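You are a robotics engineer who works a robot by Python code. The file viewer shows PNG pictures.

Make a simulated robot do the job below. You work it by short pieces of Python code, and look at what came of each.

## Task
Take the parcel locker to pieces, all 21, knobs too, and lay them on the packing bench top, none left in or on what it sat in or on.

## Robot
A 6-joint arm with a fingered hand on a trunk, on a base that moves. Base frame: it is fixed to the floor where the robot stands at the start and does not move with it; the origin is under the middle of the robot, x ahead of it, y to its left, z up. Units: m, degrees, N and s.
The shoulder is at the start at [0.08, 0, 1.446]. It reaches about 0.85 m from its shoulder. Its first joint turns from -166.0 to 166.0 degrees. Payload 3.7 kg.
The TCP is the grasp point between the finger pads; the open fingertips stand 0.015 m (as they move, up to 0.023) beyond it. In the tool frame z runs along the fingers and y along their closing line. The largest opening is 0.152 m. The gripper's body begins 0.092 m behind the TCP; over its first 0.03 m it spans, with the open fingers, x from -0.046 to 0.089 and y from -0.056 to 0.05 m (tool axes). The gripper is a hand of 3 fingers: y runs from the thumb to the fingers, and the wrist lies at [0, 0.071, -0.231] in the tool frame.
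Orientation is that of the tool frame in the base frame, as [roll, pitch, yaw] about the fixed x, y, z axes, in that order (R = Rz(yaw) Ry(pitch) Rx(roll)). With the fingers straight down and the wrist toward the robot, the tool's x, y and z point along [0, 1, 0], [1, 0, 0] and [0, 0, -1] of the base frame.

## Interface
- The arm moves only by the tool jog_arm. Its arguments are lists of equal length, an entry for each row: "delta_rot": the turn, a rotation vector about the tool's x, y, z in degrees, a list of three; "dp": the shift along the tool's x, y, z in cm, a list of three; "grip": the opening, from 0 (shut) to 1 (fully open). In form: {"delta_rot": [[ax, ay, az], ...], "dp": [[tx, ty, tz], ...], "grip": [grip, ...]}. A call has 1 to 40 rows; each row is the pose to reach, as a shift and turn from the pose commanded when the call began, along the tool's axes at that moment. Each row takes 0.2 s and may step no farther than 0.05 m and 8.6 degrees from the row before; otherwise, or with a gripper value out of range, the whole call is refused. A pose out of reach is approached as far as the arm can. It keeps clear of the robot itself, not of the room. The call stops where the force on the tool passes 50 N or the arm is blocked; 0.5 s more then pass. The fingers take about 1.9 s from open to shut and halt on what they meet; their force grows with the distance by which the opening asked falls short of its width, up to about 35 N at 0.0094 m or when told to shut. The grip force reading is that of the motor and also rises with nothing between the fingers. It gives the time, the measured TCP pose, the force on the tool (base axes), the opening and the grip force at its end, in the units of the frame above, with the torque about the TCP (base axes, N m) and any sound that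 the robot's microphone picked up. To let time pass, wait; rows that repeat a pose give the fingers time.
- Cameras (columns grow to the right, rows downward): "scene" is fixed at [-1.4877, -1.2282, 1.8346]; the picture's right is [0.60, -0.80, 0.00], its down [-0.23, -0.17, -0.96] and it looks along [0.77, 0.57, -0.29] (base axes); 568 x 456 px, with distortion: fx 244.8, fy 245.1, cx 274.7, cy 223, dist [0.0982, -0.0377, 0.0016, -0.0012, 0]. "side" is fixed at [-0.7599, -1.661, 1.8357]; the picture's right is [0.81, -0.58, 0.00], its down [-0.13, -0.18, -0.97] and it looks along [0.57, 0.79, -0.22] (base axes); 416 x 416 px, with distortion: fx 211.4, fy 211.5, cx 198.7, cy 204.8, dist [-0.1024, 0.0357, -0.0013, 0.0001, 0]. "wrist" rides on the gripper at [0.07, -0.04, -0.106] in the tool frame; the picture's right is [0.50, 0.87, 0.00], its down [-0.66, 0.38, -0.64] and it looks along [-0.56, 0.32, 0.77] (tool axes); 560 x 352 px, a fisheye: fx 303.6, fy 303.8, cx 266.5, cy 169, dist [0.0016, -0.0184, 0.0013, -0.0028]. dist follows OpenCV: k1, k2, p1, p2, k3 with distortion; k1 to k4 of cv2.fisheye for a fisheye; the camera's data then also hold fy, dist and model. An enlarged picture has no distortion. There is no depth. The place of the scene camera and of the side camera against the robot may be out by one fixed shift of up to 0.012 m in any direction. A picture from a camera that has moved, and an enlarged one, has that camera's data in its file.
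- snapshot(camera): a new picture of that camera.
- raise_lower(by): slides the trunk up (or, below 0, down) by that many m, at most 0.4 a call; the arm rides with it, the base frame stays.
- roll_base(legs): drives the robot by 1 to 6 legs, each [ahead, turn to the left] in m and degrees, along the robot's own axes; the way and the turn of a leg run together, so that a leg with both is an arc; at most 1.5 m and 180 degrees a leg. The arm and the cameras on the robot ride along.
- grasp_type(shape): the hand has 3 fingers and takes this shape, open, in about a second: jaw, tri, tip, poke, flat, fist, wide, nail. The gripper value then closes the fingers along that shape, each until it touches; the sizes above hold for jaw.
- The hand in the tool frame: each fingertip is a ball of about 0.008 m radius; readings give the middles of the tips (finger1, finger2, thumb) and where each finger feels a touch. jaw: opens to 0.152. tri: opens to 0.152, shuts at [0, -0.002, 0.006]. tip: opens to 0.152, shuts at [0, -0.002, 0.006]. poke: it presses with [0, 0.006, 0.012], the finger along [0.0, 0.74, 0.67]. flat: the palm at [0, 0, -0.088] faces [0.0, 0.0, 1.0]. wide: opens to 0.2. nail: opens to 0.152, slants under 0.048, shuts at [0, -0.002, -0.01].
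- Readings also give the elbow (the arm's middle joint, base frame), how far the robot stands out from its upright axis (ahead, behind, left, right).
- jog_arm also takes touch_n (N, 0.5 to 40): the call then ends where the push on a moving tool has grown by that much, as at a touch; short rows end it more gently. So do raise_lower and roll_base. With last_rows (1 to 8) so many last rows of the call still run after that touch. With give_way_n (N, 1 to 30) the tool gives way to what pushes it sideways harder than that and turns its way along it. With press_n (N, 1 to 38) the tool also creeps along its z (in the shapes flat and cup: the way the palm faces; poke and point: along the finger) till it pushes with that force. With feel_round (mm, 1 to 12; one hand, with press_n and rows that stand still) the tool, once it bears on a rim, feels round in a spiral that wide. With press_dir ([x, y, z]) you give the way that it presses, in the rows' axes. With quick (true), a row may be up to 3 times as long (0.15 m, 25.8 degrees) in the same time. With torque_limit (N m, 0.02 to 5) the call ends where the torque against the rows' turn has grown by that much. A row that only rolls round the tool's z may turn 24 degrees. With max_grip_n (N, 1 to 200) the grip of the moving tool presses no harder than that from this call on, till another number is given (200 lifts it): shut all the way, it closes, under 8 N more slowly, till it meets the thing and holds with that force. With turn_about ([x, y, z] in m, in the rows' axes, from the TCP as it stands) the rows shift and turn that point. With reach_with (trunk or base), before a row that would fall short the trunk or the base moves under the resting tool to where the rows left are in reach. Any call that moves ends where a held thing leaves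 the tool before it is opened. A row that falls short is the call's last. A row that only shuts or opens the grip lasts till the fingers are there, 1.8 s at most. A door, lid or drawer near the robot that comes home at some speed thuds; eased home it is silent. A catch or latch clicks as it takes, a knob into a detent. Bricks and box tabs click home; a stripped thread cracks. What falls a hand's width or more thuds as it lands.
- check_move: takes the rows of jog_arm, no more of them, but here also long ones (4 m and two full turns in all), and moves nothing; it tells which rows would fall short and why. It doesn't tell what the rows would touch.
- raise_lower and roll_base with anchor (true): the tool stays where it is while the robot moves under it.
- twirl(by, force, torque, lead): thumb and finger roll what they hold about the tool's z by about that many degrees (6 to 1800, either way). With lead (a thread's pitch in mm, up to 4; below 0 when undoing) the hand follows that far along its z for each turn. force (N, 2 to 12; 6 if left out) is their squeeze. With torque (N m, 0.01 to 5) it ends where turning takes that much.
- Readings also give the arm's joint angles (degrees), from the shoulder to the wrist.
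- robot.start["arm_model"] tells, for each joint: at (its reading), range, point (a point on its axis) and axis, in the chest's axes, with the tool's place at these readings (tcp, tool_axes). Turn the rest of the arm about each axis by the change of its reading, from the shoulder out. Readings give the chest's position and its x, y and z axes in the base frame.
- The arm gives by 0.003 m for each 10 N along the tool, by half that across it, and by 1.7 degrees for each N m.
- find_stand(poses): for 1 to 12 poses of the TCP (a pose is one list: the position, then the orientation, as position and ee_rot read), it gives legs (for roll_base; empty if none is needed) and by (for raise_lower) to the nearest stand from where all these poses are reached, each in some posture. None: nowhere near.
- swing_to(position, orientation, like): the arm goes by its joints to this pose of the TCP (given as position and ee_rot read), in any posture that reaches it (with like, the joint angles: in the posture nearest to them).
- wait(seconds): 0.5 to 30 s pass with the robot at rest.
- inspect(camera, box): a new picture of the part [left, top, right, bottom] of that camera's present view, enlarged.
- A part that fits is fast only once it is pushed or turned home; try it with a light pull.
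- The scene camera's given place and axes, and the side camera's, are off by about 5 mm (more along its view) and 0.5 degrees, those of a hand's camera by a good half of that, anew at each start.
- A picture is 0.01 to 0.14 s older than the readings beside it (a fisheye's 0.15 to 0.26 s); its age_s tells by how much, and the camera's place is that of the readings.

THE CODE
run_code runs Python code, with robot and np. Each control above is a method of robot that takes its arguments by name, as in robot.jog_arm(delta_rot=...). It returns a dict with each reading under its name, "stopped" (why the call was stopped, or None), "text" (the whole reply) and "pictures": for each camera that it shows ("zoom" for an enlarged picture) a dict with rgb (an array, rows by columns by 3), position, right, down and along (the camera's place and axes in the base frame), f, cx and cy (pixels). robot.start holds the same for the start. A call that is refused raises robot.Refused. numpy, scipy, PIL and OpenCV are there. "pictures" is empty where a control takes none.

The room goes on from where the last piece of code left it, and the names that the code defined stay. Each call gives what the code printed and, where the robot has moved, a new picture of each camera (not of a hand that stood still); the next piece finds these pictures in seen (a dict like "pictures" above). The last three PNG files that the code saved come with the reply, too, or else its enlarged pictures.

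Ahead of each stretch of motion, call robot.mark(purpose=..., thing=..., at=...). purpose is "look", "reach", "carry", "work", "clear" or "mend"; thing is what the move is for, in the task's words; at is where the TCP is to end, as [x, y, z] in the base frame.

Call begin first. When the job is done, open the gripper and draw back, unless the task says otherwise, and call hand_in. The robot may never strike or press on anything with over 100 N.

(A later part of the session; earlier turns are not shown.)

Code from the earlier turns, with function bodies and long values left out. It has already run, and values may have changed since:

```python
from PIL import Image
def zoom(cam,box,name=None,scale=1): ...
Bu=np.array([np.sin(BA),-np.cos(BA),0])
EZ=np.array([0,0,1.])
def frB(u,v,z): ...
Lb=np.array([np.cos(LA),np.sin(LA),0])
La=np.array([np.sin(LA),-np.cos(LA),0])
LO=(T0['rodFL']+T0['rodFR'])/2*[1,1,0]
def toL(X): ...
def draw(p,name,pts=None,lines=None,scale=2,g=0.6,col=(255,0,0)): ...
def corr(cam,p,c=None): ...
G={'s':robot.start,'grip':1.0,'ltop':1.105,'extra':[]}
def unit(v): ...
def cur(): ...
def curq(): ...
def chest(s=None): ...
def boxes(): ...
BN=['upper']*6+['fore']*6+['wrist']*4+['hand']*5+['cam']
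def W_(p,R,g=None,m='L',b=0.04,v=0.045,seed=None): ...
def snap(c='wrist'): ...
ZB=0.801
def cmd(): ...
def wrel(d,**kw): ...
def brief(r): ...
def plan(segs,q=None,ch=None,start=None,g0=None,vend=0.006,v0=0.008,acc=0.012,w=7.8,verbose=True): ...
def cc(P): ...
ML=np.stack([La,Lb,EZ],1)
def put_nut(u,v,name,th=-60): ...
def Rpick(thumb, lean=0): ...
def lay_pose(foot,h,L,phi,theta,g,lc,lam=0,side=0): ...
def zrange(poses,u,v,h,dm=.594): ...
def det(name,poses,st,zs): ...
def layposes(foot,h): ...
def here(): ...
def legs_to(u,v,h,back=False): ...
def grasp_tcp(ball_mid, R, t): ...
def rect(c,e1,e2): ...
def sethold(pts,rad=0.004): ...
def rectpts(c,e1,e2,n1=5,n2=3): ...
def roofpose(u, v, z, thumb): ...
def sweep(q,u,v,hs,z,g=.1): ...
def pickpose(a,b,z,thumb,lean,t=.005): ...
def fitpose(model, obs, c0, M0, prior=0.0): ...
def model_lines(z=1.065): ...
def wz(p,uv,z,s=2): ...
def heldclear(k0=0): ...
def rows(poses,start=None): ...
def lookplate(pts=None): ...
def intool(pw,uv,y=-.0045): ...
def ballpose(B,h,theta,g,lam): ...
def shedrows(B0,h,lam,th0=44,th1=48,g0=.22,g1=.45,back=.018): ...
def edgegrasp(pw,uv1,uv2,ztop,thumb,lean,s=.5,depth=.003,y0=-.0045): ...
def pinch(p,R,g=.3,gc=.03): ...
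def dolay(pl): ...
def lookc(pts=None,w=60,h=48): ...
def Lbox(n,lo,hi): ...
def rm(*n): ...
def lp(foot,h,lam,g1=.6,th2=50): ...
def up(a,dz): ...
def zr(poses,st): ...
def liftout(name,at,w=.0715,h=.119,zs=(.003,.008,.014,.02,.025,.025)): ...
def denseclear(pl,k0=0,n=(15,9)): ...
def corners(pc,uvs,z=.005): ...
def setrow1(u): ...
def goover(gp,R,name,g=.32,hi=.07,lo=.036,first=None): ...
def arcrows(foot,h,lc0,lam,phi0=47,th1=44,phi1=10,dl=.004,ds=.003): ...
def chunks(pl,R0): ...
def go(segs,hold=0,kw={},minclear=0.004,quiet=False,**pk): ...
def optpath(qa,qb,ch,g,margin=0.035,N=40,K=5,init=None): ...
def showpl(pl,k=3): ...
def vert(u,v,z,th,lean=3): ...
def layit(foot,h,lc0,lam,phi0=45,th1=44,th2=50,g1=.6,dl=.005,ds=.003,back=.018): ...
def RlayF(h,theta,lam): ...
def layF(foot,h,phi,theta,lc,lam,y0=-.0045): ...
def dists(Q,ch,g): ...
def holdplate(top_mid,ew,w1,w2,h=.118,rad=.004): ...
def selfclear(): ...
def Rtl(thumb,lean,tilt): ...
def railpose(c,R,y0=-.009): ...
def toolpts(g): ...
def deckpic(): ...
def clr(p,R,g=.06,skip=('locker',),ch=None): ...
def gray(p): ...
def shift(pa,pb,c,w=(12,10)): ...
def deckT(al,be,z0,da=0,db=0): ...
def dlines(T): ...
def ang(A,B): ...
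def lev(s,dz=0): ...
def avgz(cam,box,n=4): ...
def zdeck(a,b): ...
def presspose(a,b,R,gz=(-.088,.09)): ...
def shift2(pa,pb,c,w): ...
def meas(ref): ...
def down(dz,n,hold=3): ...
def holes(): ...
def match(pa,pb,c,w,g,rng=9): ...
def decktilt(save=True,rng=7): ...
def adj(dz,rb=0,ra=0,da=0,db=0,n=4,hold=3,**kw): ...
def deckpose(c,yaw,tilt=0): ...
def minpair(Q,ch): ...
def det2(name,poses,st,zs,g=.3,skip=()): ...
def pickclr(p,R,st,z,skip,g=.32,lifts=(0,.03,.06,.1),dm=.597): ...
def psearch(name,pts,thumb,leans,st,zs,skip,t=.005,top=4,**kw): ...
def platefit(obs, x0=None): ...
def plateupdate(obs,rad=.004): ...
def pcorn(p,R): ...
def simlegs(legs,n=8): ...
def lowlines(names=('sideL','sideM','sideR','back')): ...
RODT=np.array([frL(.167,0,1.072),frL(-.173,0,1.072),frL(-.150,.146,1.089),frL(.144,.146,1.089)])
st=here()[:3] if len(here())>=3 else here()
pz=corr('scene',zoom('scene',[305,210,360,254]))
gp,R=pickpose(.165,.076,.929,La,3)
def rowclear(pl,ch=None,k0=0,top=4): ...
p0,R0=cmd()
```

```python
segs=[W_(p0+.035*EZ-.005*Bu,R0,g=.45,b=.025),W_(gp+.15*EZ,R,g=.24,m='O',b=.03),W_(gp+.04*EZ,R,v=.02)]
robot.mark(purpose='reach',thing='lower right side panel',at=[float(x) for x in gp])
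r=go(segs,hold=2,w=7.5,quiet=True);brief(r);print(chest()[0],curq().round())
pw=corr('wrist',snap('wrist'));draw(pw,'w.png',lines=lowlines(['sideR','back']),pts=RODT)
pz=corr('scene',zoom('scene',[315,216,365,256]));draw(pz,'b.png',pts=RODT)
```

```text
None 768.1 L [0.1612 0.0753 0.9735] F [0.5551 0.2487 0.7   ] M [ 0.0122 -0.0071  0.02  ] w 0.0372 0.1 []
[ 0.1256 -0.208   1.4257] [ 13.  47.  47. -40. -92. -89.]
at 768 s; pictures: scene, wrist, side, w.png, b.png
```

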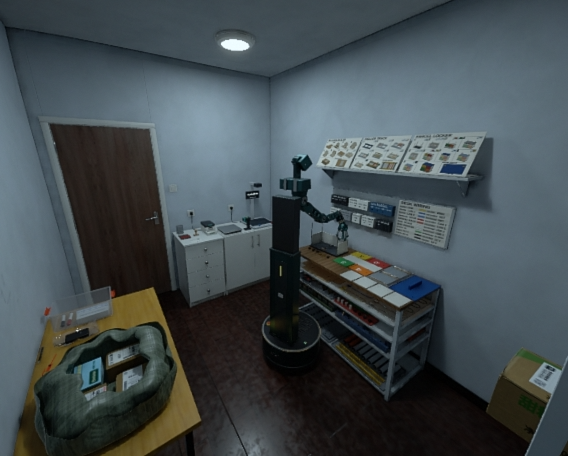

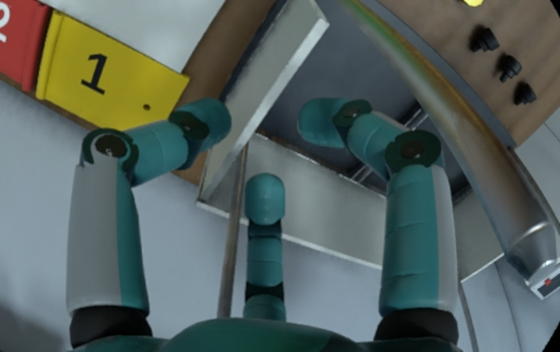

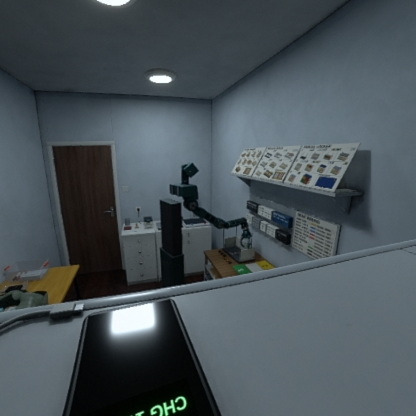

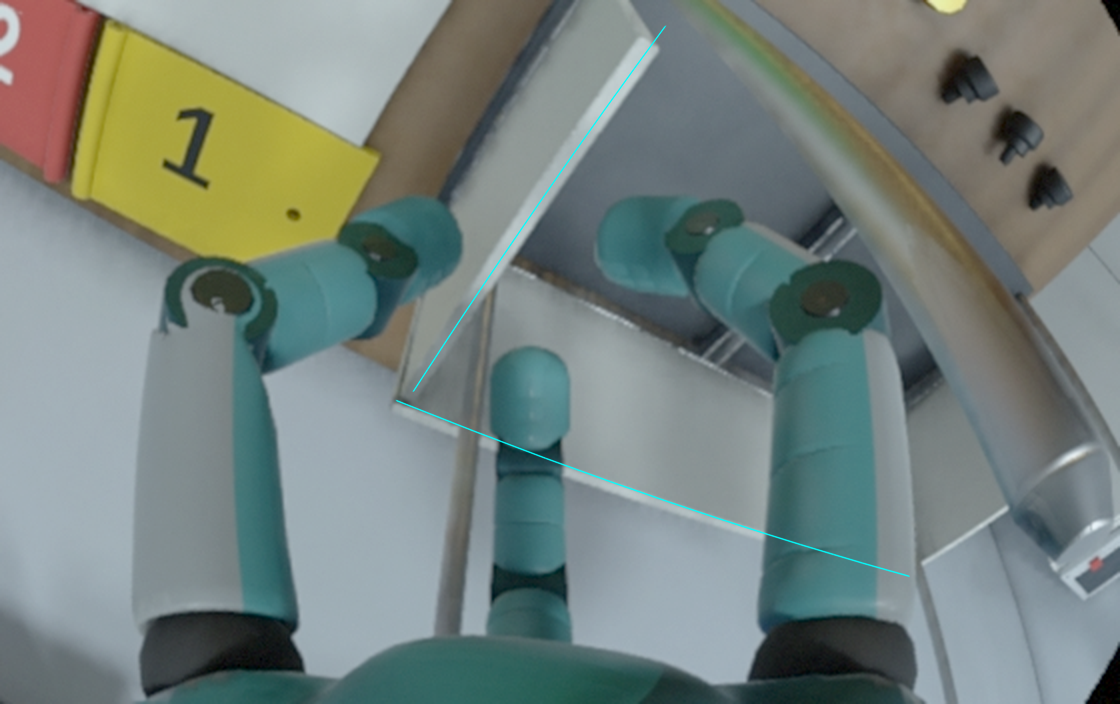

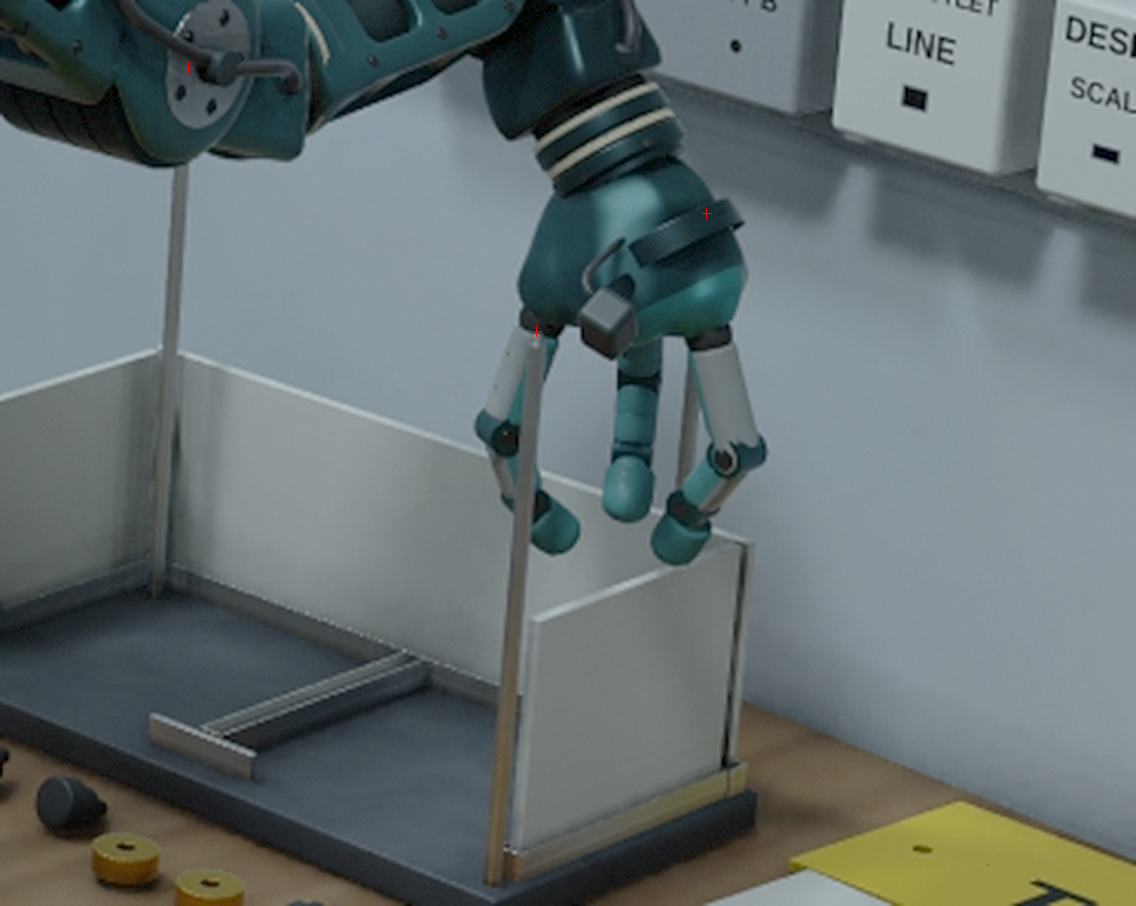

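```python
p,R=edgegrasp(pw,(650,42),(416,394),.9383,La,3,s=.425,depth=.007)
print(toL(p),toL(gp))
print(pickclr(p,R,st,1.4257,['sideR','locker'],g=.24,lifts=(0,.015,.03,.045,.06,.08,.1,.13),dm=.61))
print(robot.check_move(**rows([(p,R,.24)],cmd()))['text'])
im=Image.fromarray(pw['rgb']).crop((170,150,290,230)).resize((960,640),Image.BICUBIC);im.save('c.png')
```

```text
ends [0.1655 0.0189 0.9383] [0.1633 0.1581 0.9383] len 0.13923992191633328 yaw off 0.8815802964455346
[0.1601 0.0777 0.9313] [0.1615 0.0757 0.935 ]
((0.01, 'knuckle/rodR'), 11, 0.601, array([ -42., -104., -101.]))
every row is in reach
fingertips at the last pose, as now bent (base frame): [[0.709, -0.377, 0.924], [0.754, -0.388, 0.926], [0.722, -0.422, 0.925]]
at 768 s; pictures: scene, wrist, side, c.png
```

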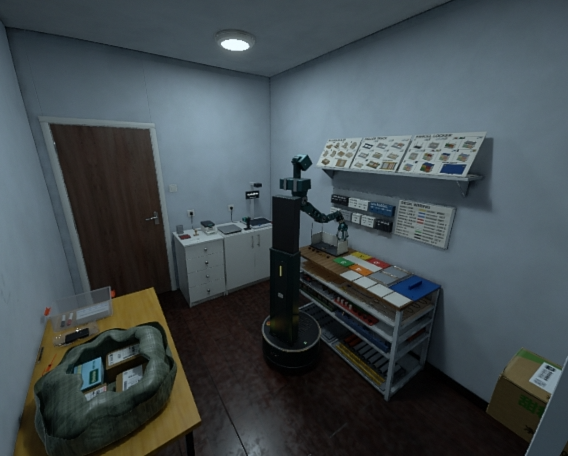

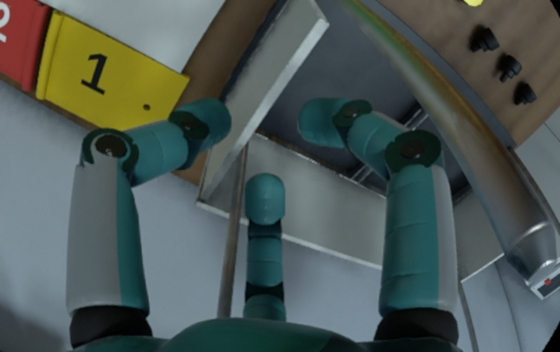

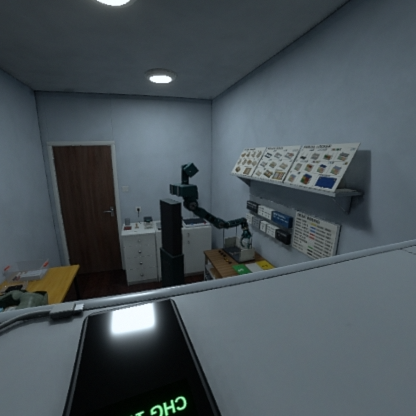

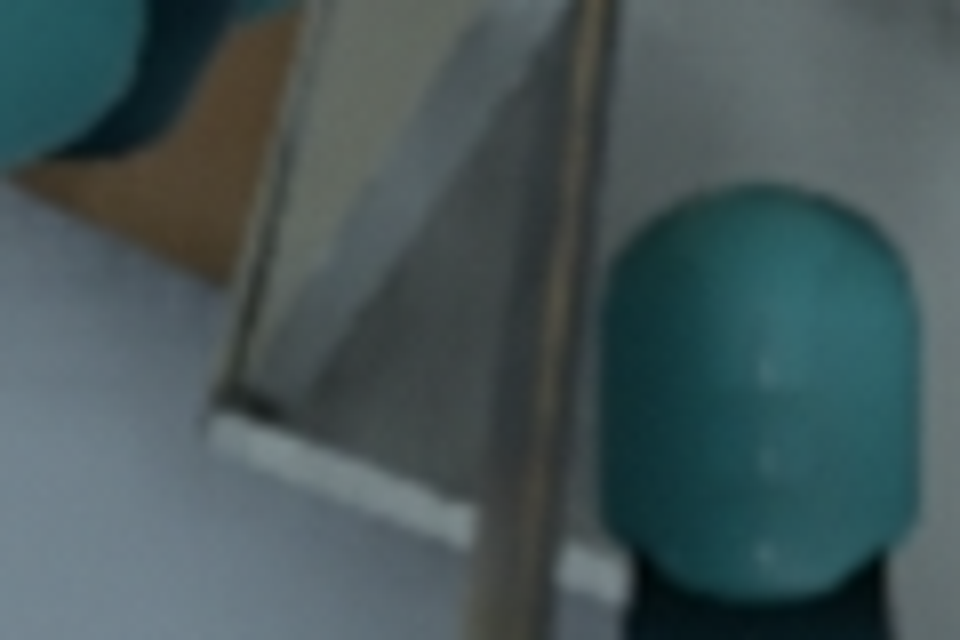

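```python
p,R=edgegrasp(pw,(650,42),(410.5,398.5),.9383,La,3,s=.41,depth=.007)
print(toL(p),pickclr(p,R,st,1.4257,['sideR','locker'],g=.24,lifts=(0,.015,.03,.045,.06,.08,.1,.13),dm=.61))
r=pinch(p,R,g=.24,gc=0.0);print(chest()[0])
pw2=corr('wrist',snap('wrist'));draw(pw2,'w.png',lines=[list(G['edge'][:2])])
```

```text
ends [0.1655 0.0189 0.9383] [0.1641 0.1615 0.9383] len 0.14257978470161292 yaw off 0.5446452072822031
[0.1604 0.077  0.9313] ((0.01, 'knuckle/rodR'), 10, 0.601, array([ -42., -105., -100.]))
None 770.4 L [0.1615 0.0787 0.93  ] F [-0.6427 -1.0986 -0.1   ] M [ 0.0046  0.0219 -0.01  ] w 0.0372 0.1 []
None 772.3 L [0.1615 0.0783 0.93  ] F [-0.2441  0.1428 -0.4   ] M [-0.0067 -0.0534 -0.02  ] w 0.0077 34.6 []
[[0.0062, 0.0028, 0.0058], [-0.0073, 0.0036, 0.0036], [0.0006, -0.0138, 0.0059]] [[0.0038, -0.0014, 0.0055], [-0.0047, 0.0001, 0.0027], [0.0001, -0.0088, 0.0057]]
[ 0.1254 -0.208   1.4257]
at 772 s; pictures: scene, wrist, side, w.png
```

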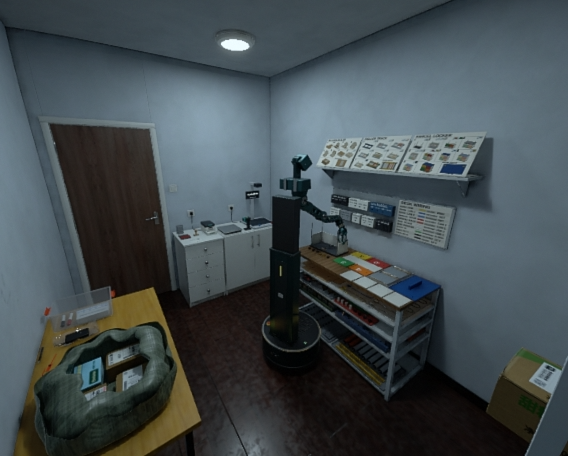

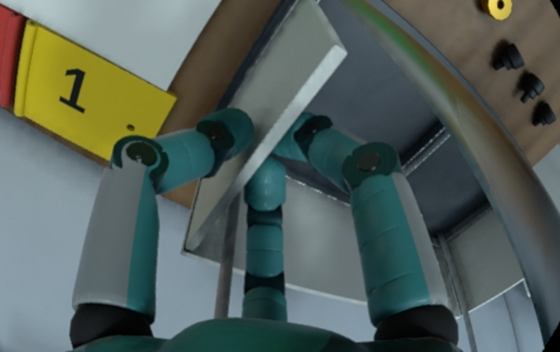

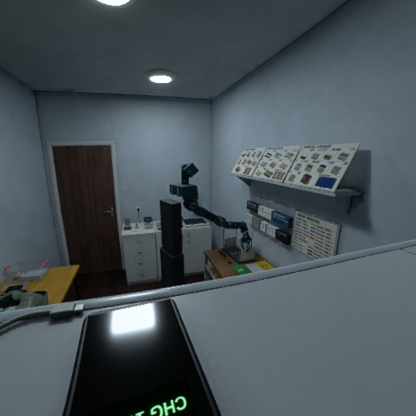

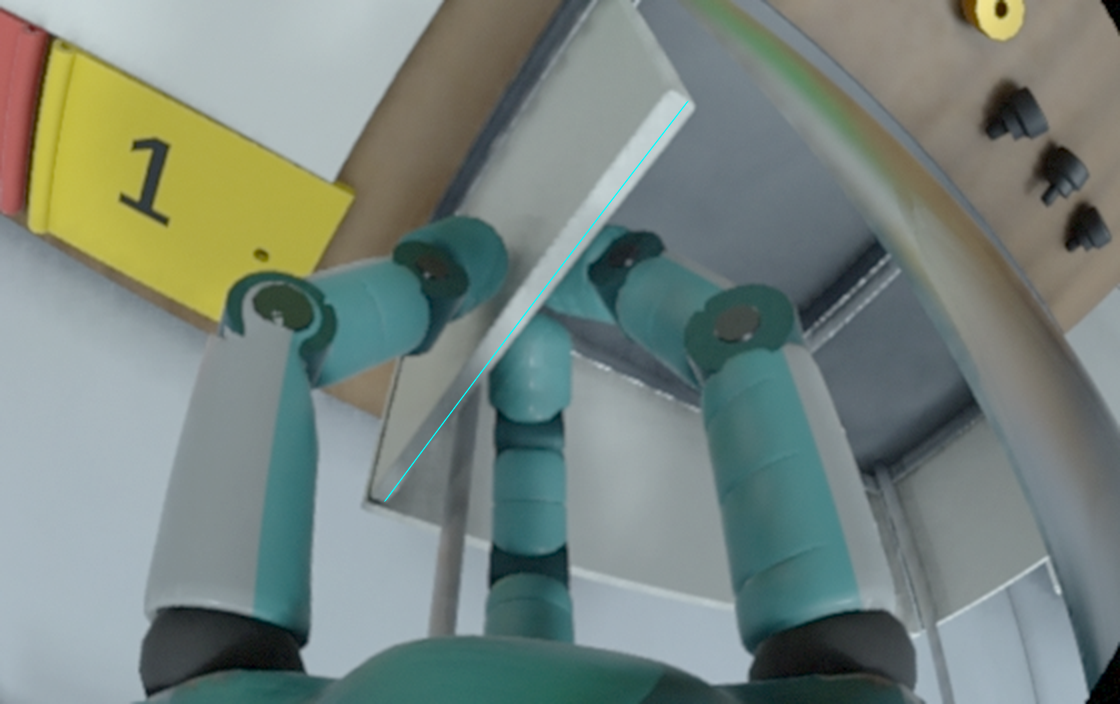

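```python
rm('sideR');bn=[b[0] for b in boxes()]+['column']
def liftout2(name,at,h=.119,zs=(.003,.008,.014,.02,.025,.025)):
    robot.mark(purpose='carry',thing=name,at=[float(x) for x in at])
    A,B,m=G['edge'];P_,R_=cur();e=unit(B-A);c=P_+R_@np.array([0,-.0045,.005]);m=A+e*((c-A)@e);w1=np.linalg.norm(m-A);w2=np.linalg.norm(B-m)
    m=m+R_[:,1]*(-.005-(m-P_)@R_[:,1]);holdplate(m+.001*EZ,e,w1,w2,h,.002);print('w1,w2',w1,w2)
    r=wrel([z*EZ for z in zs],quiet=True,touch_n=6);brief(r);print(r['fingertips'],r.get('touch'));return r
lam=3;lc0=.109;foot=frB(.638,.0868,ZB)
pT,RT=lay_pose(foot,Bu,.12,45,45,.079,lc0,lam)
r=liftout2('lower right side panel',pT)
print(pcorn(*cur()));print(pcorn(pT,RT))
pz,pw=lookc([frB(*c) for c in pcorn(*cur())])
```

```text
w1,w2 0.05974990963696528 0.08282987506464765
None 774.0 L [0.1595 0.0779 0.9561] F [-0.0507  0.1935 -1.2   ] M [ 0.0051 -0.0193 -0.01  ] w 0.0088 34.7 []
[[0.0049, 0.003, 0.0049], [-0.0058, 0.0025, 0.002], [0.0004, -0.0126, 0.0062]] [[0.0033, -0.0002, 0.0057], None, [-0.0001, -0.0077, 0.006]]
[array([0.3744, 0.2664, 0.9654]), array([0.3744, 0.2664, 0.8464]), array([0.3604, 0.4083, 0.9654]), array([0.3604, 0.4083, 0.8464])]
[array([0.5509, 0.1466, 0.8897]), array([0.6351, 0.1466, 0.8055]), array([0.5507, 0.004 , 0.8895]), array([0.6348, 0.004 , 0.8053])]
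at 774 s; pictures: scene, wrist, side, b.png, w.png
```

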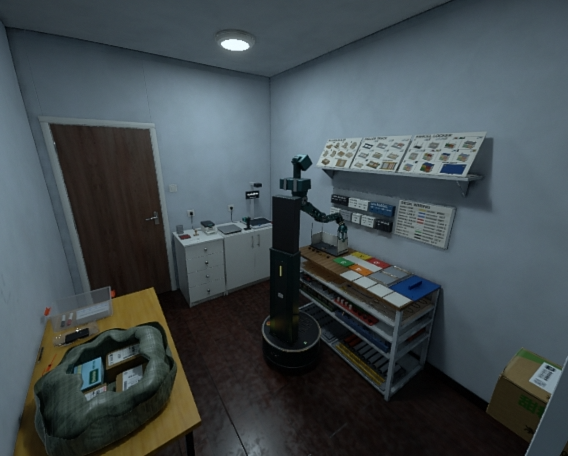

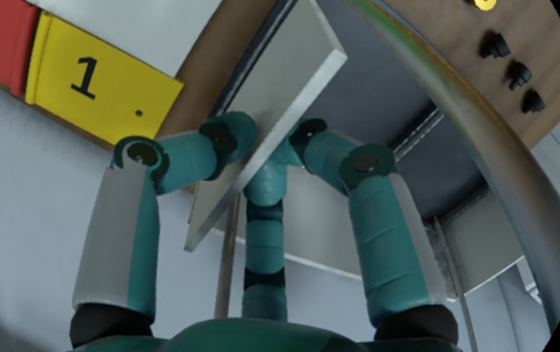

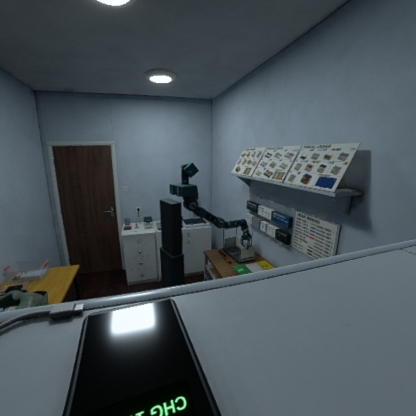

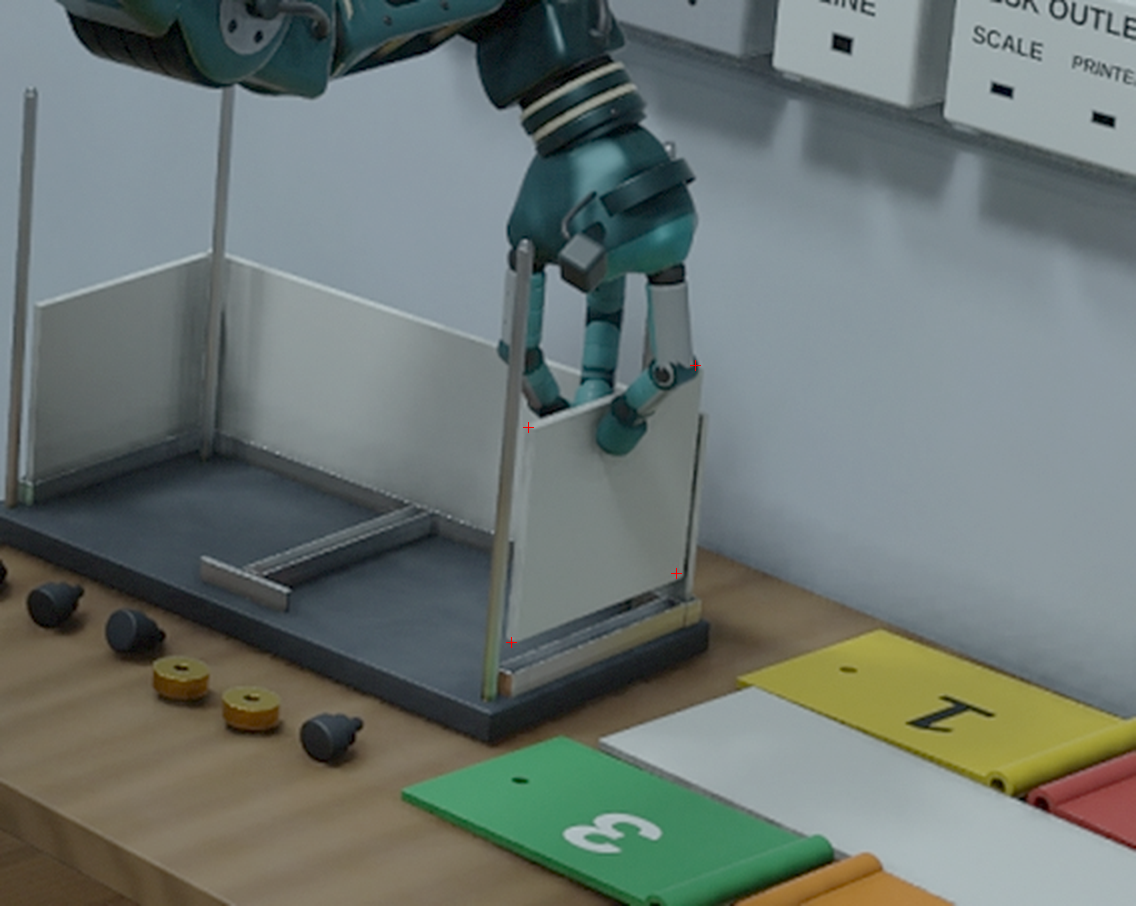

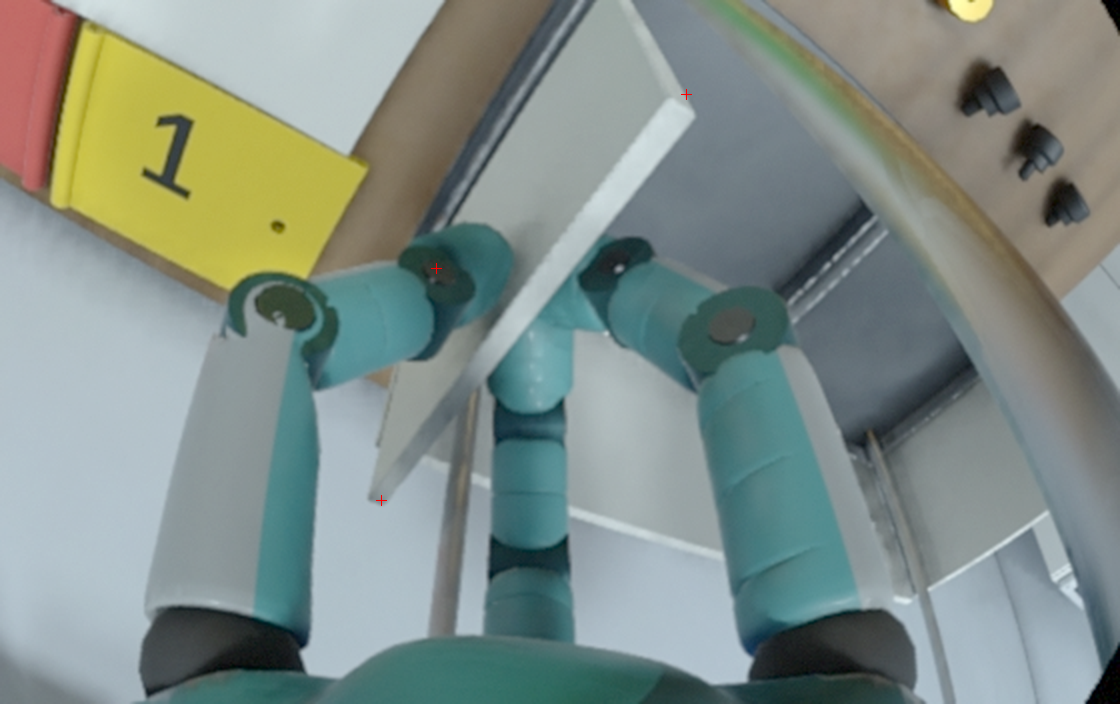

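```python
G['upright']=.3
p0,R0=cmd()
res=[]
for up_,rt,fw in ((.02,.075,-.002),(.02,.075,-.004),(.05,.075,-.003),(.10,.0,0)):
    segs=[W_(p0+up_*EZ+rt*La+fw*Lb,R0,b=.02,v=.022)]
    if rt==0: segs.append(W_(p0+(up_+.02)*EZ+.08*La,R0,b=.03,v=.03))
    sg=W_(pT+.018*EZ-.003*Bu,RT,m='O',v=.036);sg['mg']=.04;segs.append(sg)
    pl=plan(segs,start=cmd(),w=7.5,verbose=False);print(up_,rt,fw,G['info']['n'],G['info']['margin'],G['info']['err'],rowclear(pl,k0=0,top=5),denseclear(pl,0));res.append((segs,pl,G['QR']))
G['QR']=res[1][2];showpl(res[1][1],2)
```

```text
0.02 0.075 -0.002 37 [129.  73.  41. 122.   5.  77.] 0.0 [((0.008, 'held', 0), 'back'), ((0.014, 'held', 0), 'rodFR'), ((0.014, 'held', 35), 'row2'), ((0.016, 'held', 35), 'row1'), ((0.017, 'held', 0), 'locker')] [('bench', 0.023), ('locker', 0.019), ('row34', 0.046), ('back', 0.01), ('row2', 0.016), ('barrels2', 0.02), ('row1', 0.019), ('rodFR', 0.016), ('rodR', 0.03)]
0.02 0.075 -0.004 37 [129.  73.  41. 122.   5.  76.] 0.0 [((0.008, 'held', 0), 'back'), ((0.013, 'held', 0), 'rodFR'), ((0.014, 'held', 35), 'row2'), ((0.016, 'held', 35), 'row1'), ((0.017, 'held', 0), 'locker')] [('bench', 0.023), ('locker', 0.019), ('row34', 0.046), ('back', 0.01), ('row2', 0.016), ('barrels2', 0.02), ('row1', 0.019), ('rodFR', 0.015), ('rodR', 0.03)]
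0.05 0.075 -0.003 38 [129.  73.  42. 122.   5.  73.] 0.0 [((0.006, 'held', 0), 'back'), ((0.013, 'held', 0), 'rodFR'), ((0.014, 'held', 36), 'row2'), ((0.016, 'held', 36), 'row1'), ((0.018, 'knuckle', 0), 'rodR')] [('bench', 0.023), ('locker', 0.023), ('back', 0.008), ('row2', 0.016), ('barrels2', 0.02), ('row1', 0.019), ('rodFR', 0.015), ('rodR', 0.028)]
0.1 0.0 0 41 [129.  73.  42. 121.   5.  66.] 0.0 [((-0.0, 'held', 0), 'back'), ((0.012, 'held', 0), 'rodFR'), ((0.014, 'held', 39), 'row2'), ((0.016, 'held', 39), 'row1'), ((0.017, 'knuckle', 0), 'rodR')] [('bench', 0.023), ('locker', 0.027), ('back', 0.002), ('row2', 0.017), ('barrels2', 0.02), ('row1', 0.019), ('rodFR', 0.014), ('rodR', 0.017)]
0 [0.378 0.325 0.96 ] z [-0.01  0.05 -1.  ] thumb [ 1.   0.1 -0. ] [ 14.  48.  43. -40. -88. -88.] tilt 0
2 [0.42  0.326 0.971] z [-0.01  0.05 -1.  ] thumb [ 1.   0.1 -0. ] [ 19.  47.  47. -40. -88. -94.] tilt 0
4 [0.462 0.309 0.978] z [-0.    0.05 -1.  ] thumb [ 1.   -0.01 -0.  ] [ 23.  45.  53. -40. -92. -95.] tilt 0
6 [0.498 0.268 0.978] z [ 0.01  0.05 -1.  ] thumb [ 0.98 -0.22 -0.  ] [  27.   39.   64.  -41. -101.  -92.] tilt 0
8 [0.522 0.231 0.979] z [ 0.02  0.07 -1.  ] thumb [ 0.91 -0.41 -0.01] [  31.   34.   73.  -42. -109.  -88.] tilt 1
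10 [0.542 0.219 0.977] z [ 0.05  0.19 -0.98] thumb [ 0.84 -0.54 -0.07] [  34.   30.   82.  -40. -110.  -81.] tilt 9
12 [0.55  0.216 0.974] z [ 0.1   0.32 -0.94] thumb [ 0.74 -0.65 -0.14] [  35.   26.   87.  -38. -110.  -70.] tilt 17
14 [0.555 0.215 0.972] z [ 0.17  0.41 -0.89] thumb [ 0.63 -0.74 -0.23] [  35.   22.   91.  -36. -110.  -58.] tilt 24
16 [0.558 0.212 0.97 ] z [ 0.25  0.49 -0.84] thumb [ 0.5  -0.8  -0.32] [  35.   19.   94.  -35. -110.  -46.] tilt 31
18 [0.562 0.206 0.969] z [ 0.34  0.53 -0.78] thumb [ 0.36 -0.84 -0.41] [  34.   17.   96.  -33. -110.  -33.] tilt 37
20 [0.566 0.198 0.968] z [ 0.43  0.54 -0.72] thumb [ 0.21 -0.84 -0.51] [  34.   14.   98.  -30. -110.  -19.] tilt 42
22 [0.57  0.187 0.966] z [ 0.52  0.53 -0.67] thumb [ 0.05 -0.81 -0.59] [  33.   12.   99.  -28. -110.   -6.] tilt 46
24 [0.574 0.174 0.962] z [ 0.6   0.48 -0.64] thumb [-0.11 -0.74 -0.66] [  33.   10.  100.  -26. -110.    7.] tilt 49
26 [0.576 0.158 0.956] z [ 0.67  0.41 -0.62] thumb [-0.26 -0.65 -0.72] [  33.    9.  100.  -23. -109.   21.] tilt 51
28 [0.577 0.142 0.947] z [ 0.72  0.33 -0.61] thumb [-0.39 -0.53 -0.75] [  33.    8.  100.  -19. -109.   34.] tilt 52
30 [0.575 0.126 0.937] z [ 0.75  0.23 -0.62] thumb [-0.51 -0.39 -0.76] [  33.    7.   99.  -16. -108.   47.] tilt 51
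32 [0.571 0.11  0.925] z [ 0.75  0.12 -0.65] thumb [-0.61 -0.24 -0.75] [  33.    7.   98.  -12. -106.   59.] tilt 49
34 [0.563 0.095 0.911] z [ 0.73  0.01 -0.68] thumb [-0.68 -0.08 -0.73] [  34.    7.   97.   -8. -105.   71.] tilt 47
36 [0.558 0.087 0.905] z [ 0.71 -0.05 -0.71] thumb [-0.71  0.   -0.71] [  34.    7.   96.   -6. -104.   77.] tilt 45
at 774 s; pictures: none, as the robot has not moved
```

```python
segs=res[0][0]
r=go(segs,quiet=True,w=7.5,hold=1);brief(r);print(r.get('touch'),r['fingertips'])
pc=pcorn(*cur());print(pc)
pz,pw=lookc([frB(*c) for c in pc])
```

```text
None 782.1 L [ 0.332  -0.1756  0.9048] F [-0.0922 -0.4376 -1.5   ] M [ 0.0286  0.0488 -0.03  ] w 0.0089 35.3 []
[[0.003, 0.0005, 0.0049], None, [-0.0007, -0.0079, 0.0061]] [[0.0049, 0.003, 0.0049], [-0.005, 0.003, 0.0018], [0.0004, -0.0126, 0.0062]]
[array([0.5479, 0.1473, 0.9077]), array([0.6321, 0.147 , 0.8237]), array([0.5476, 0.0047, 0.908 ]), array([0.6318, 0.0044, 0.8239])]
at 782 s; pictures: scene, wrist, side, b.png, w.png
```

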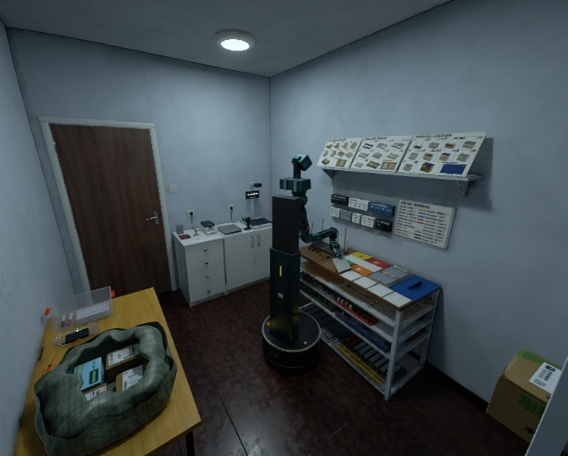

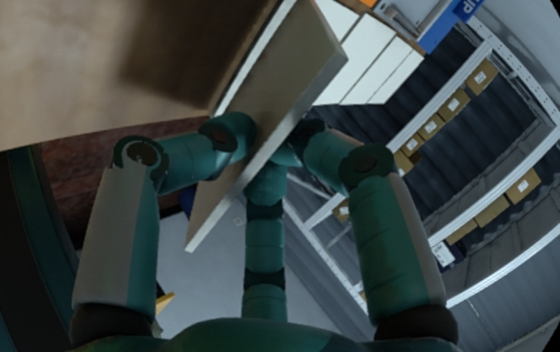

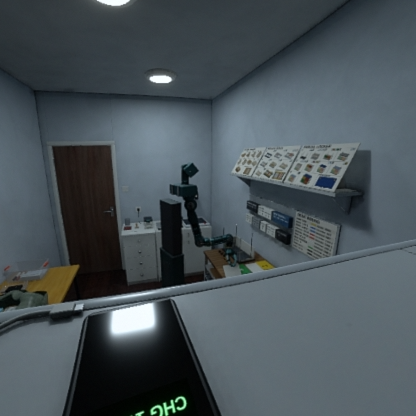

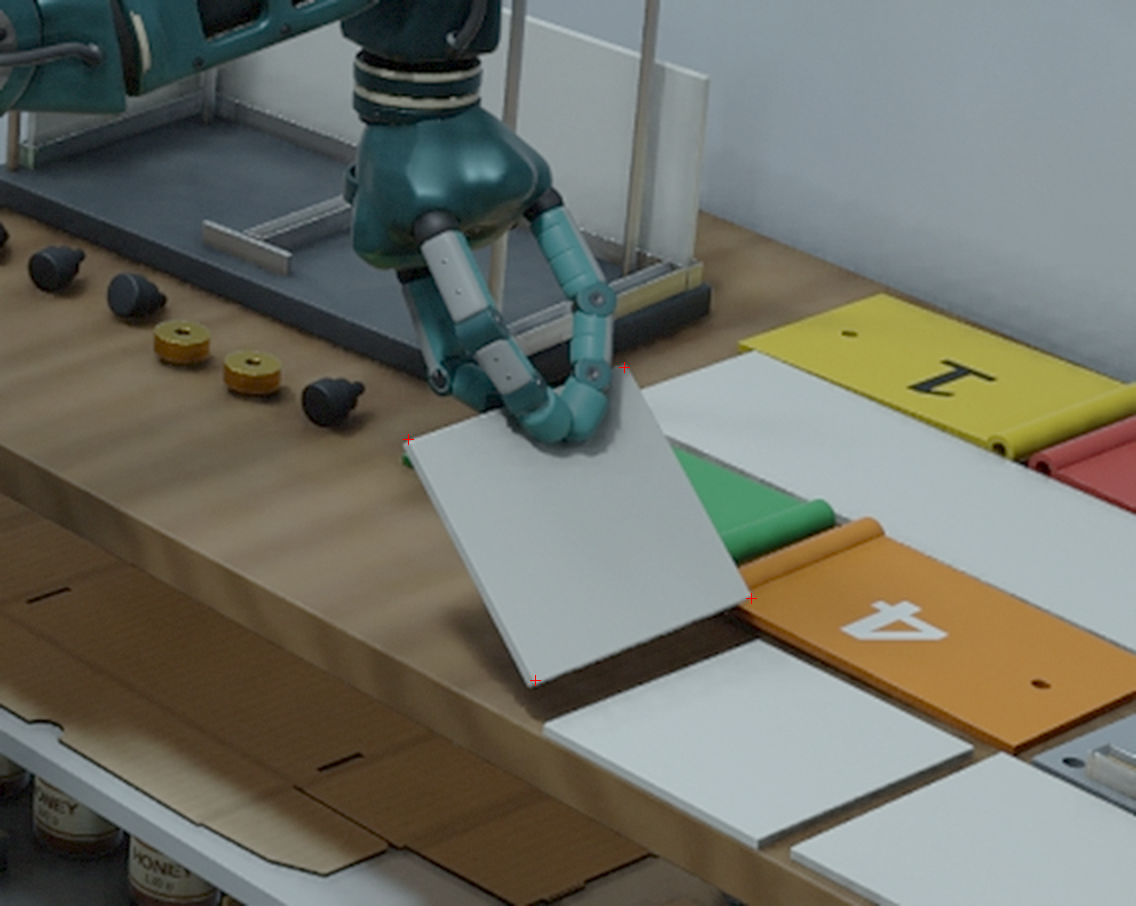

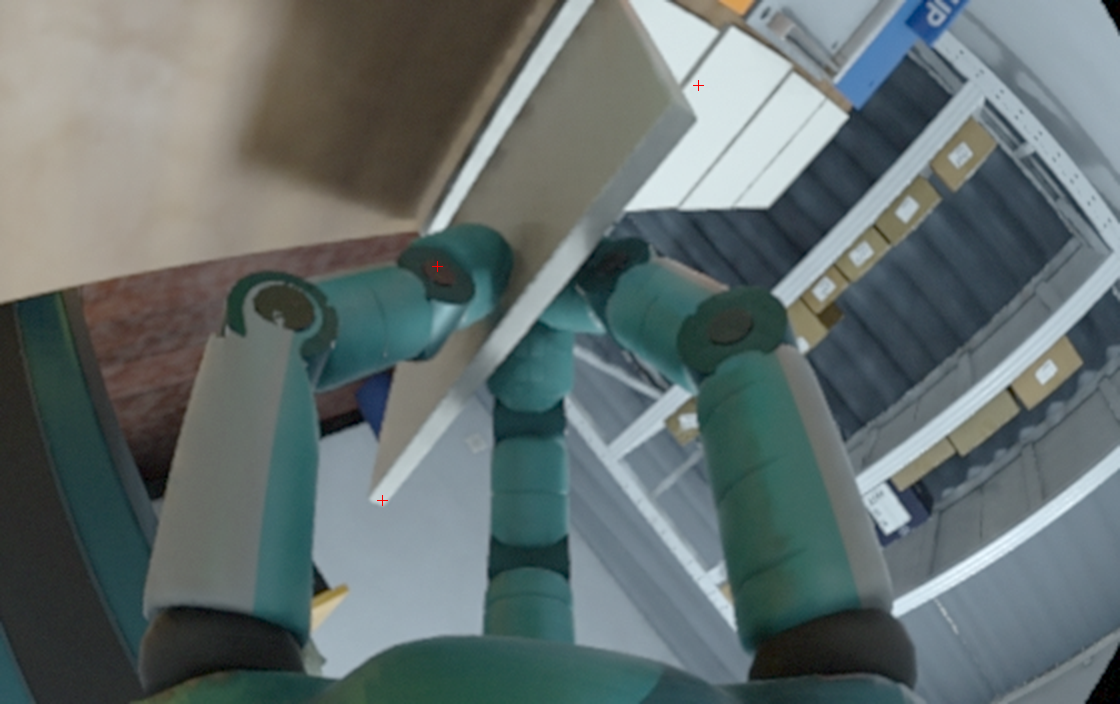

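```python
foot=frB(.638,.0888,ZB)
r=dolay(layit(foot,Bu,lc0,lam,phi0=45,th1=44,th2=50,g1=.6,dl=.005,ds=.003))
pc=corr('scene',zoom('scene',[312,240,382,296]));draw(pc,'b.png')
pw=corr('wrist',snap('wrist'));draw(pw,'w.png')
```

```text
None 786.1 L [ 0.3164 -0.1723  0.8527] F [-0.2902 -0.076   0.4   ] M [-0.056   0.0164 -0.02  ] w 0.0914 0.0 []
None [0.5037 0.0894 0.8132]
at 786 s; pictures: scene, wrist, side, b.png, w.png
```

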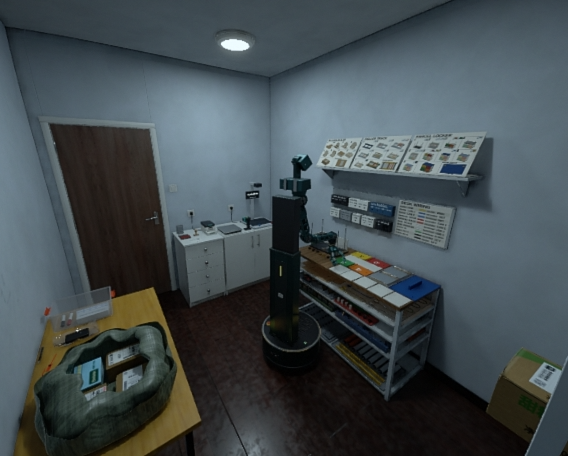

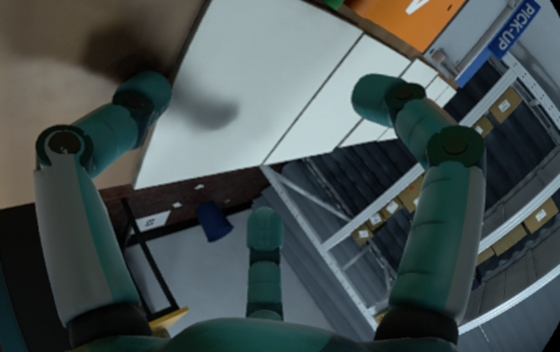

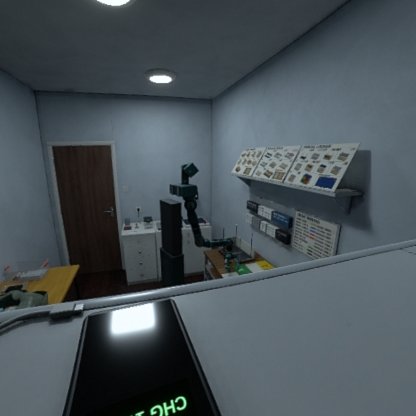

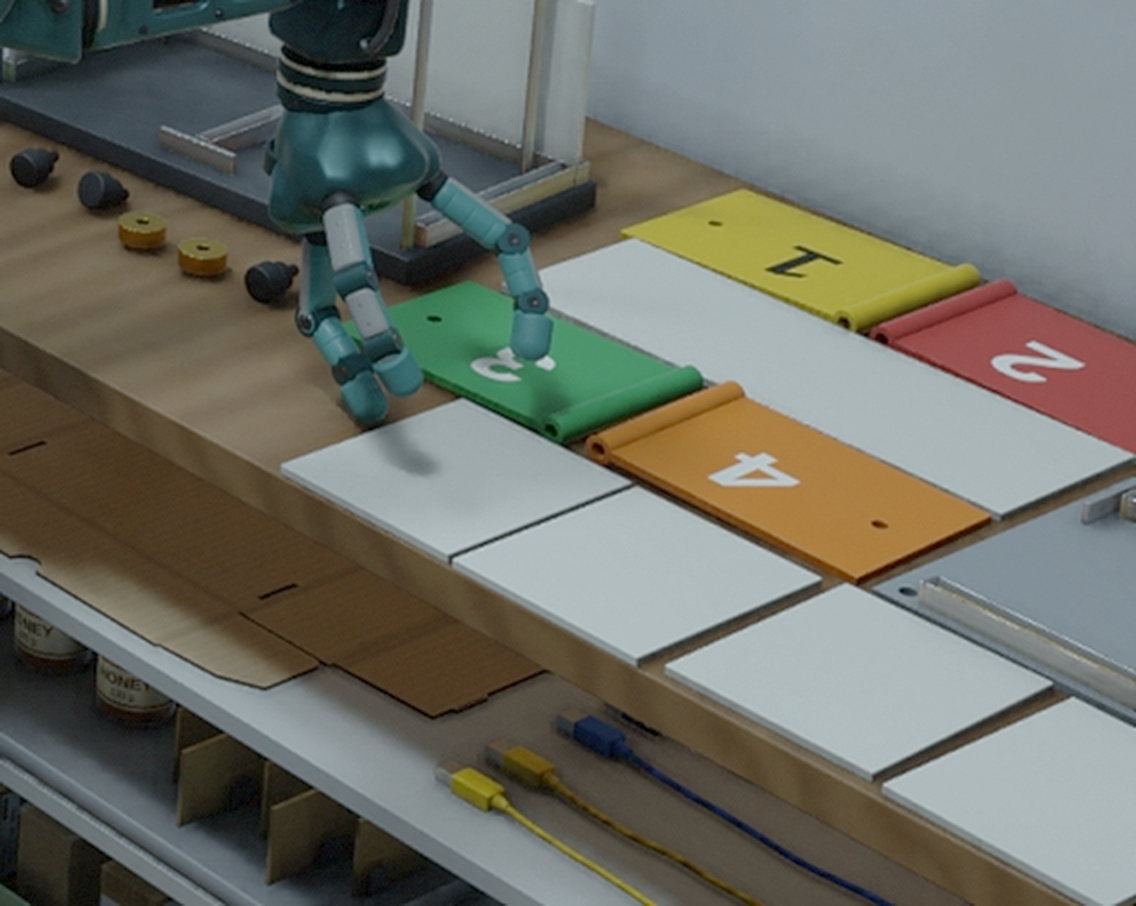

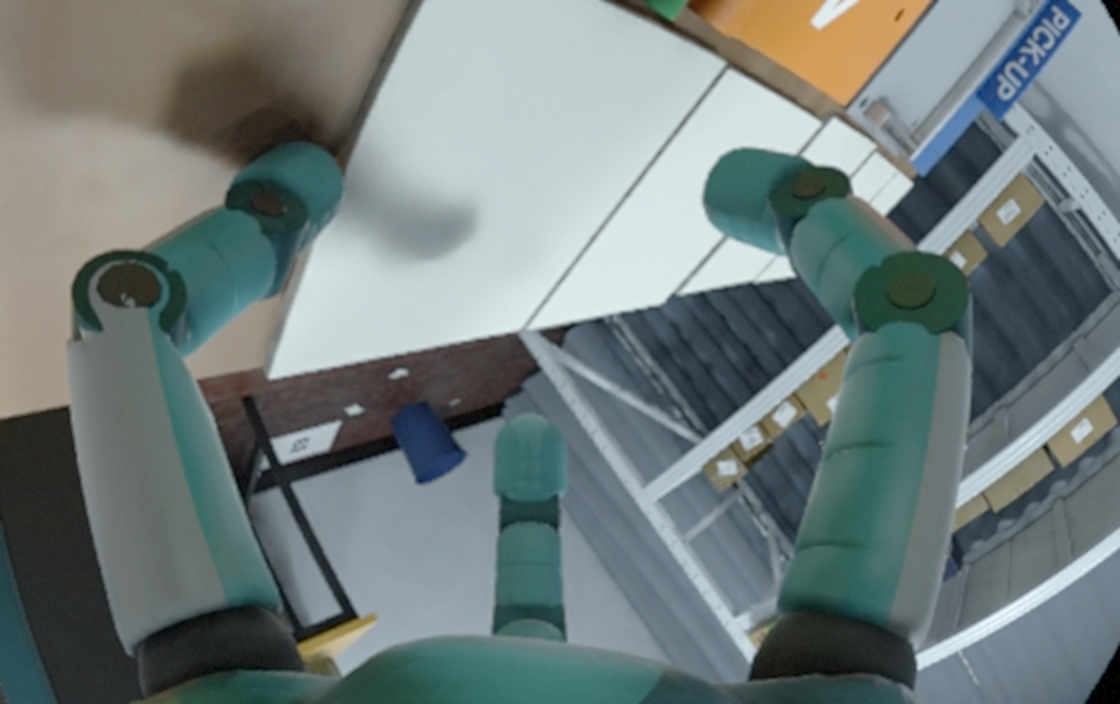

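```python
corners(pc,[(281,466),(460,398),(630,486),(449,555),(453,560),(637,487)])
corners(pw,[(270,376),(522,331),(726,65)])
setrow1(.511);bn=[b[0] for b in boxes()]+['column']
for th,nm in ((-La,'-La'),(La,'+La')):
 for lean in (-8,-6,-4,-3,-2,0,2,4,6,8,10):
  o=[]
  for cz in (1.4257,1.40,1.36,1.33,1.30,1.26,1.22):
    oo=[]
    for b in (.069,.072,.075,.078,.081,.084,.087,.09):
        gp,R=pickpose(-.171,b,.929,th,lean)
        x=pickclr(gp,R,st,cz,['sideL','locker'],g=.24,lifts=(0,.02,.04,.06,.08,.1,.13),dm=.602)
        if x and x[1]>=4: oo.append((x[0],b,cz,x[1],x[2]))
    if oo: o.append(max(oo))
  print(nm,lean,o[:2])
```

```text
[0.5174 0.0031] [0.5149 0.1455] [0.6377 0.1423] [0.6362 0.0044] [0.641  0.0021] [0.6406 0.1445] 
[0.5143 0.0067] [0.6326 0.0045] [0.6316 0.1457] 
-La -8 [((0.006, 'hand/rodFL'), 0.069, 1.4, 27, 0.6), ((0.013, 'knuckle/rodL'), 0.078, 1.36, 24, 0.593)]
-La -6 [((0.014, 'knuckle/rodL'), 0.075, 1.36, 23, 0.598), ((0.014, 'knuckle/rodL'), 0.075, 1.33, 20, 0.588)]
-La -4 [((0.015, 'knuckle/rodL'), 0.072, 1.36, 23, 0.602), ((0.015, 'knuckle/rodL'), 0.072, 1.33, 20, 0.593)]
-La -3 [((0.016, 'hand/rodFL'), 0.069, 1.33, 19, 0.594), ((0.016, 'hand/rodFL'), 0.069, 1.3, 17, 0.586)]
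-La -2 [((0.017, 'knuckle/rodL'), 0.069, 1.33, 19, 0.598), ((0.017, 'knuckle/rodL'), 0.069, 1.3, 17, 0.59)]
-La 0 [((0.015, 'knuckle/rodL'), 0.069, 1.3, 18, 0.597), ((0.015, 'knuckle/rodL'), 0.069, 1.26, 15, 0.59)]
-La 2 [((0.014, 'knuckle/rodL'), 0.069, 1.26, 16, 0.597), ((0.014, 'knuckle/rodL'), 0.069, 1.22, 14, 0.595)]
-La 4 []
-La 6 []
-La 8 []
-La 10 []
+La -8 []
+La -6 []
+La -4 []
+La -3 []
+La -2 []
+La 0 []
+La 2 []
+La 4 []
+La 6 []
+La 8 []
+La 10 []
at 786 s; pictures: none, as the robot has not moved
```

```python
for lean in (-10,-12,-14,-16,-18):
    oo=[]
    for b in (.072,.075,.078,.081,.084,.087,.09,.093):
        gp,R=pickpose(-.171,b,.929,-La,lean)
        x=pickclr(gp,R,st,1.4257,['sideL','locker'],g=.24,lifts=(0,.02,.04,.06,.08,.1,.13),dm=.602)
        if x and x[1]>=4: oo.append((x[0],b,x[1],x[2]))
    print(lean,sorted(oo)[::-1][:2])
lam=-7;gp,R=pickpose(-.171,.077,.929,-La,lam)
print(pickclr(gp,R,st,1.356,['sideL','locker'],g=.24,lifts=(0,.02,.04,.06,.08,.1,.13),dm=.602))
G['upright']=0;p0,R0=cmd()
for hi in (.18,.16,.14):
    segs=[W_(p0+.035*EZ-.005*Bu,R0,g=.45,b=.025),W_(gp+hi*EZ,R,g=.24,m='O',b=.03),W_(gp+.11*EZ,R,v=.02)]
    pl=plan(segs,start=cmd(),w=7.5,verbose=False);print(hi,G['info']['n'],G['info']['margin'],G['info']['err'],rowclear(pl,k0=2))
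    if hi==.16: showpl(pl,2)
```

```text
-10 []
-12 [((-0.001, 'hand/rodFL'), 0.072, 28, 0.601)]
-14 [((-0.001, 'hand/rodFL'), 0.078, 29, 0.6), ((-0.004, 'hand/rodFL'), 0.075, 32, 0.598)]
-16 [((0.002, 'hand/rodFL'), 0.087, 27, 0.602), ((-0.001, 'hand/rodFL'), 0.084, 30, 0.599)]
-18 [((0.003, 'hand/rodFL'), 0.093, 27, 0.601), ((-0.0, 'hand/rodFL'), 0.09, 30, 0.599)]
((0.013, 'knuckle/rodL'), 23, 0.595, array([ 34., -92., 118.]))
0.18 19 [130.  67.  44. 129.   5.  50.] 0.0 [((0.013, 'knuckle', 17), 'rodL'), ((0.025, 'knuckle', 17), 'rodFL'), ((0.035, 'cam', 2), 'rodFR'), ((0.05, 'tip', 3), 'smalls')]
0.16 18 [130.  68.  44. 129.   5.  51.] 0.0 [((0.013, 'knuckle', 16), 'rodL'), ((0.025, 'knuckle', 16), 'rodFL'), ((0.035, 'cam', 2), 'rodFR'), ((0.049, 'tip', 3), 'smalls')]
0 [0.539 0.089 0.867] z [ 0.64 -0.05 -0.76] thumb [-0.77  0.   -0.64] [ 34.   7.  90.  -1. -99.  78.] 
2 [0.49  0.1   0.891] z [ 0.59 -0.07 -0.8 ] thumb [-0.81 -0.02 -0.59] [  28.    9.   94.    3. -107.   85.] 
4 [0.404 0.122 0.903] z [ 0.5  -0.12 -0.86] thumb [-0.87 -0.02 -0.5 ] [  18.   14.   90.   11. -110.   98.] 
6 [0.324 0.152 0.929] z [ 0.4  -0.15 -0.91] thumb [-0.92  0.01 -0.4 ] [  11.   22.   85.   18. -110.  110.] 
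8 [0.254 0.191 0.968] z [ 0.3  -0.14 -0.94] thumb [-0.95 -0.   -0.31] [   6.   31.   78.   24. -108.  116.] 
10 [0.187 0.231 1.011] z [ 0.21 -0.09 -0.97] thumb [-0.98  0.02 -0.21] [   2.   40.   71.   28. -104.  120.] 
12 [0.117 0.264 1.057] z [ 0.11 -0.01 -0.99] thumb [-0.99  0.01 -0.11] [ -2.  49.  63.  31. -97. 121.] 
14 [0.053 0.289 1.087] z [ 0.01  0.09 -1.  ] thumb [-1.   -0.07 -0.02] [ -6.  55.  55.  34. -89. 116.] 
16 [0.038 0.295 1.057] z [-0.01  0.12 -0.99] thumb [-1.   -0.09  0.  ] [ -7.  55.  48.  35. -82. 111.] 
0.14 17 [130.  69.  44. 129.   5.  53.] 0.0 [((0.013, 'knuckle', 15), 'rodL'), ((0.025, 'knuckle', 15), 'rodFL'), ((0.035, 'cam', 2), 'rodFR'), ((0.047, 'tip', 3), 'smalls')]
at 786 s; pictures: none, as the robot has not moved
```

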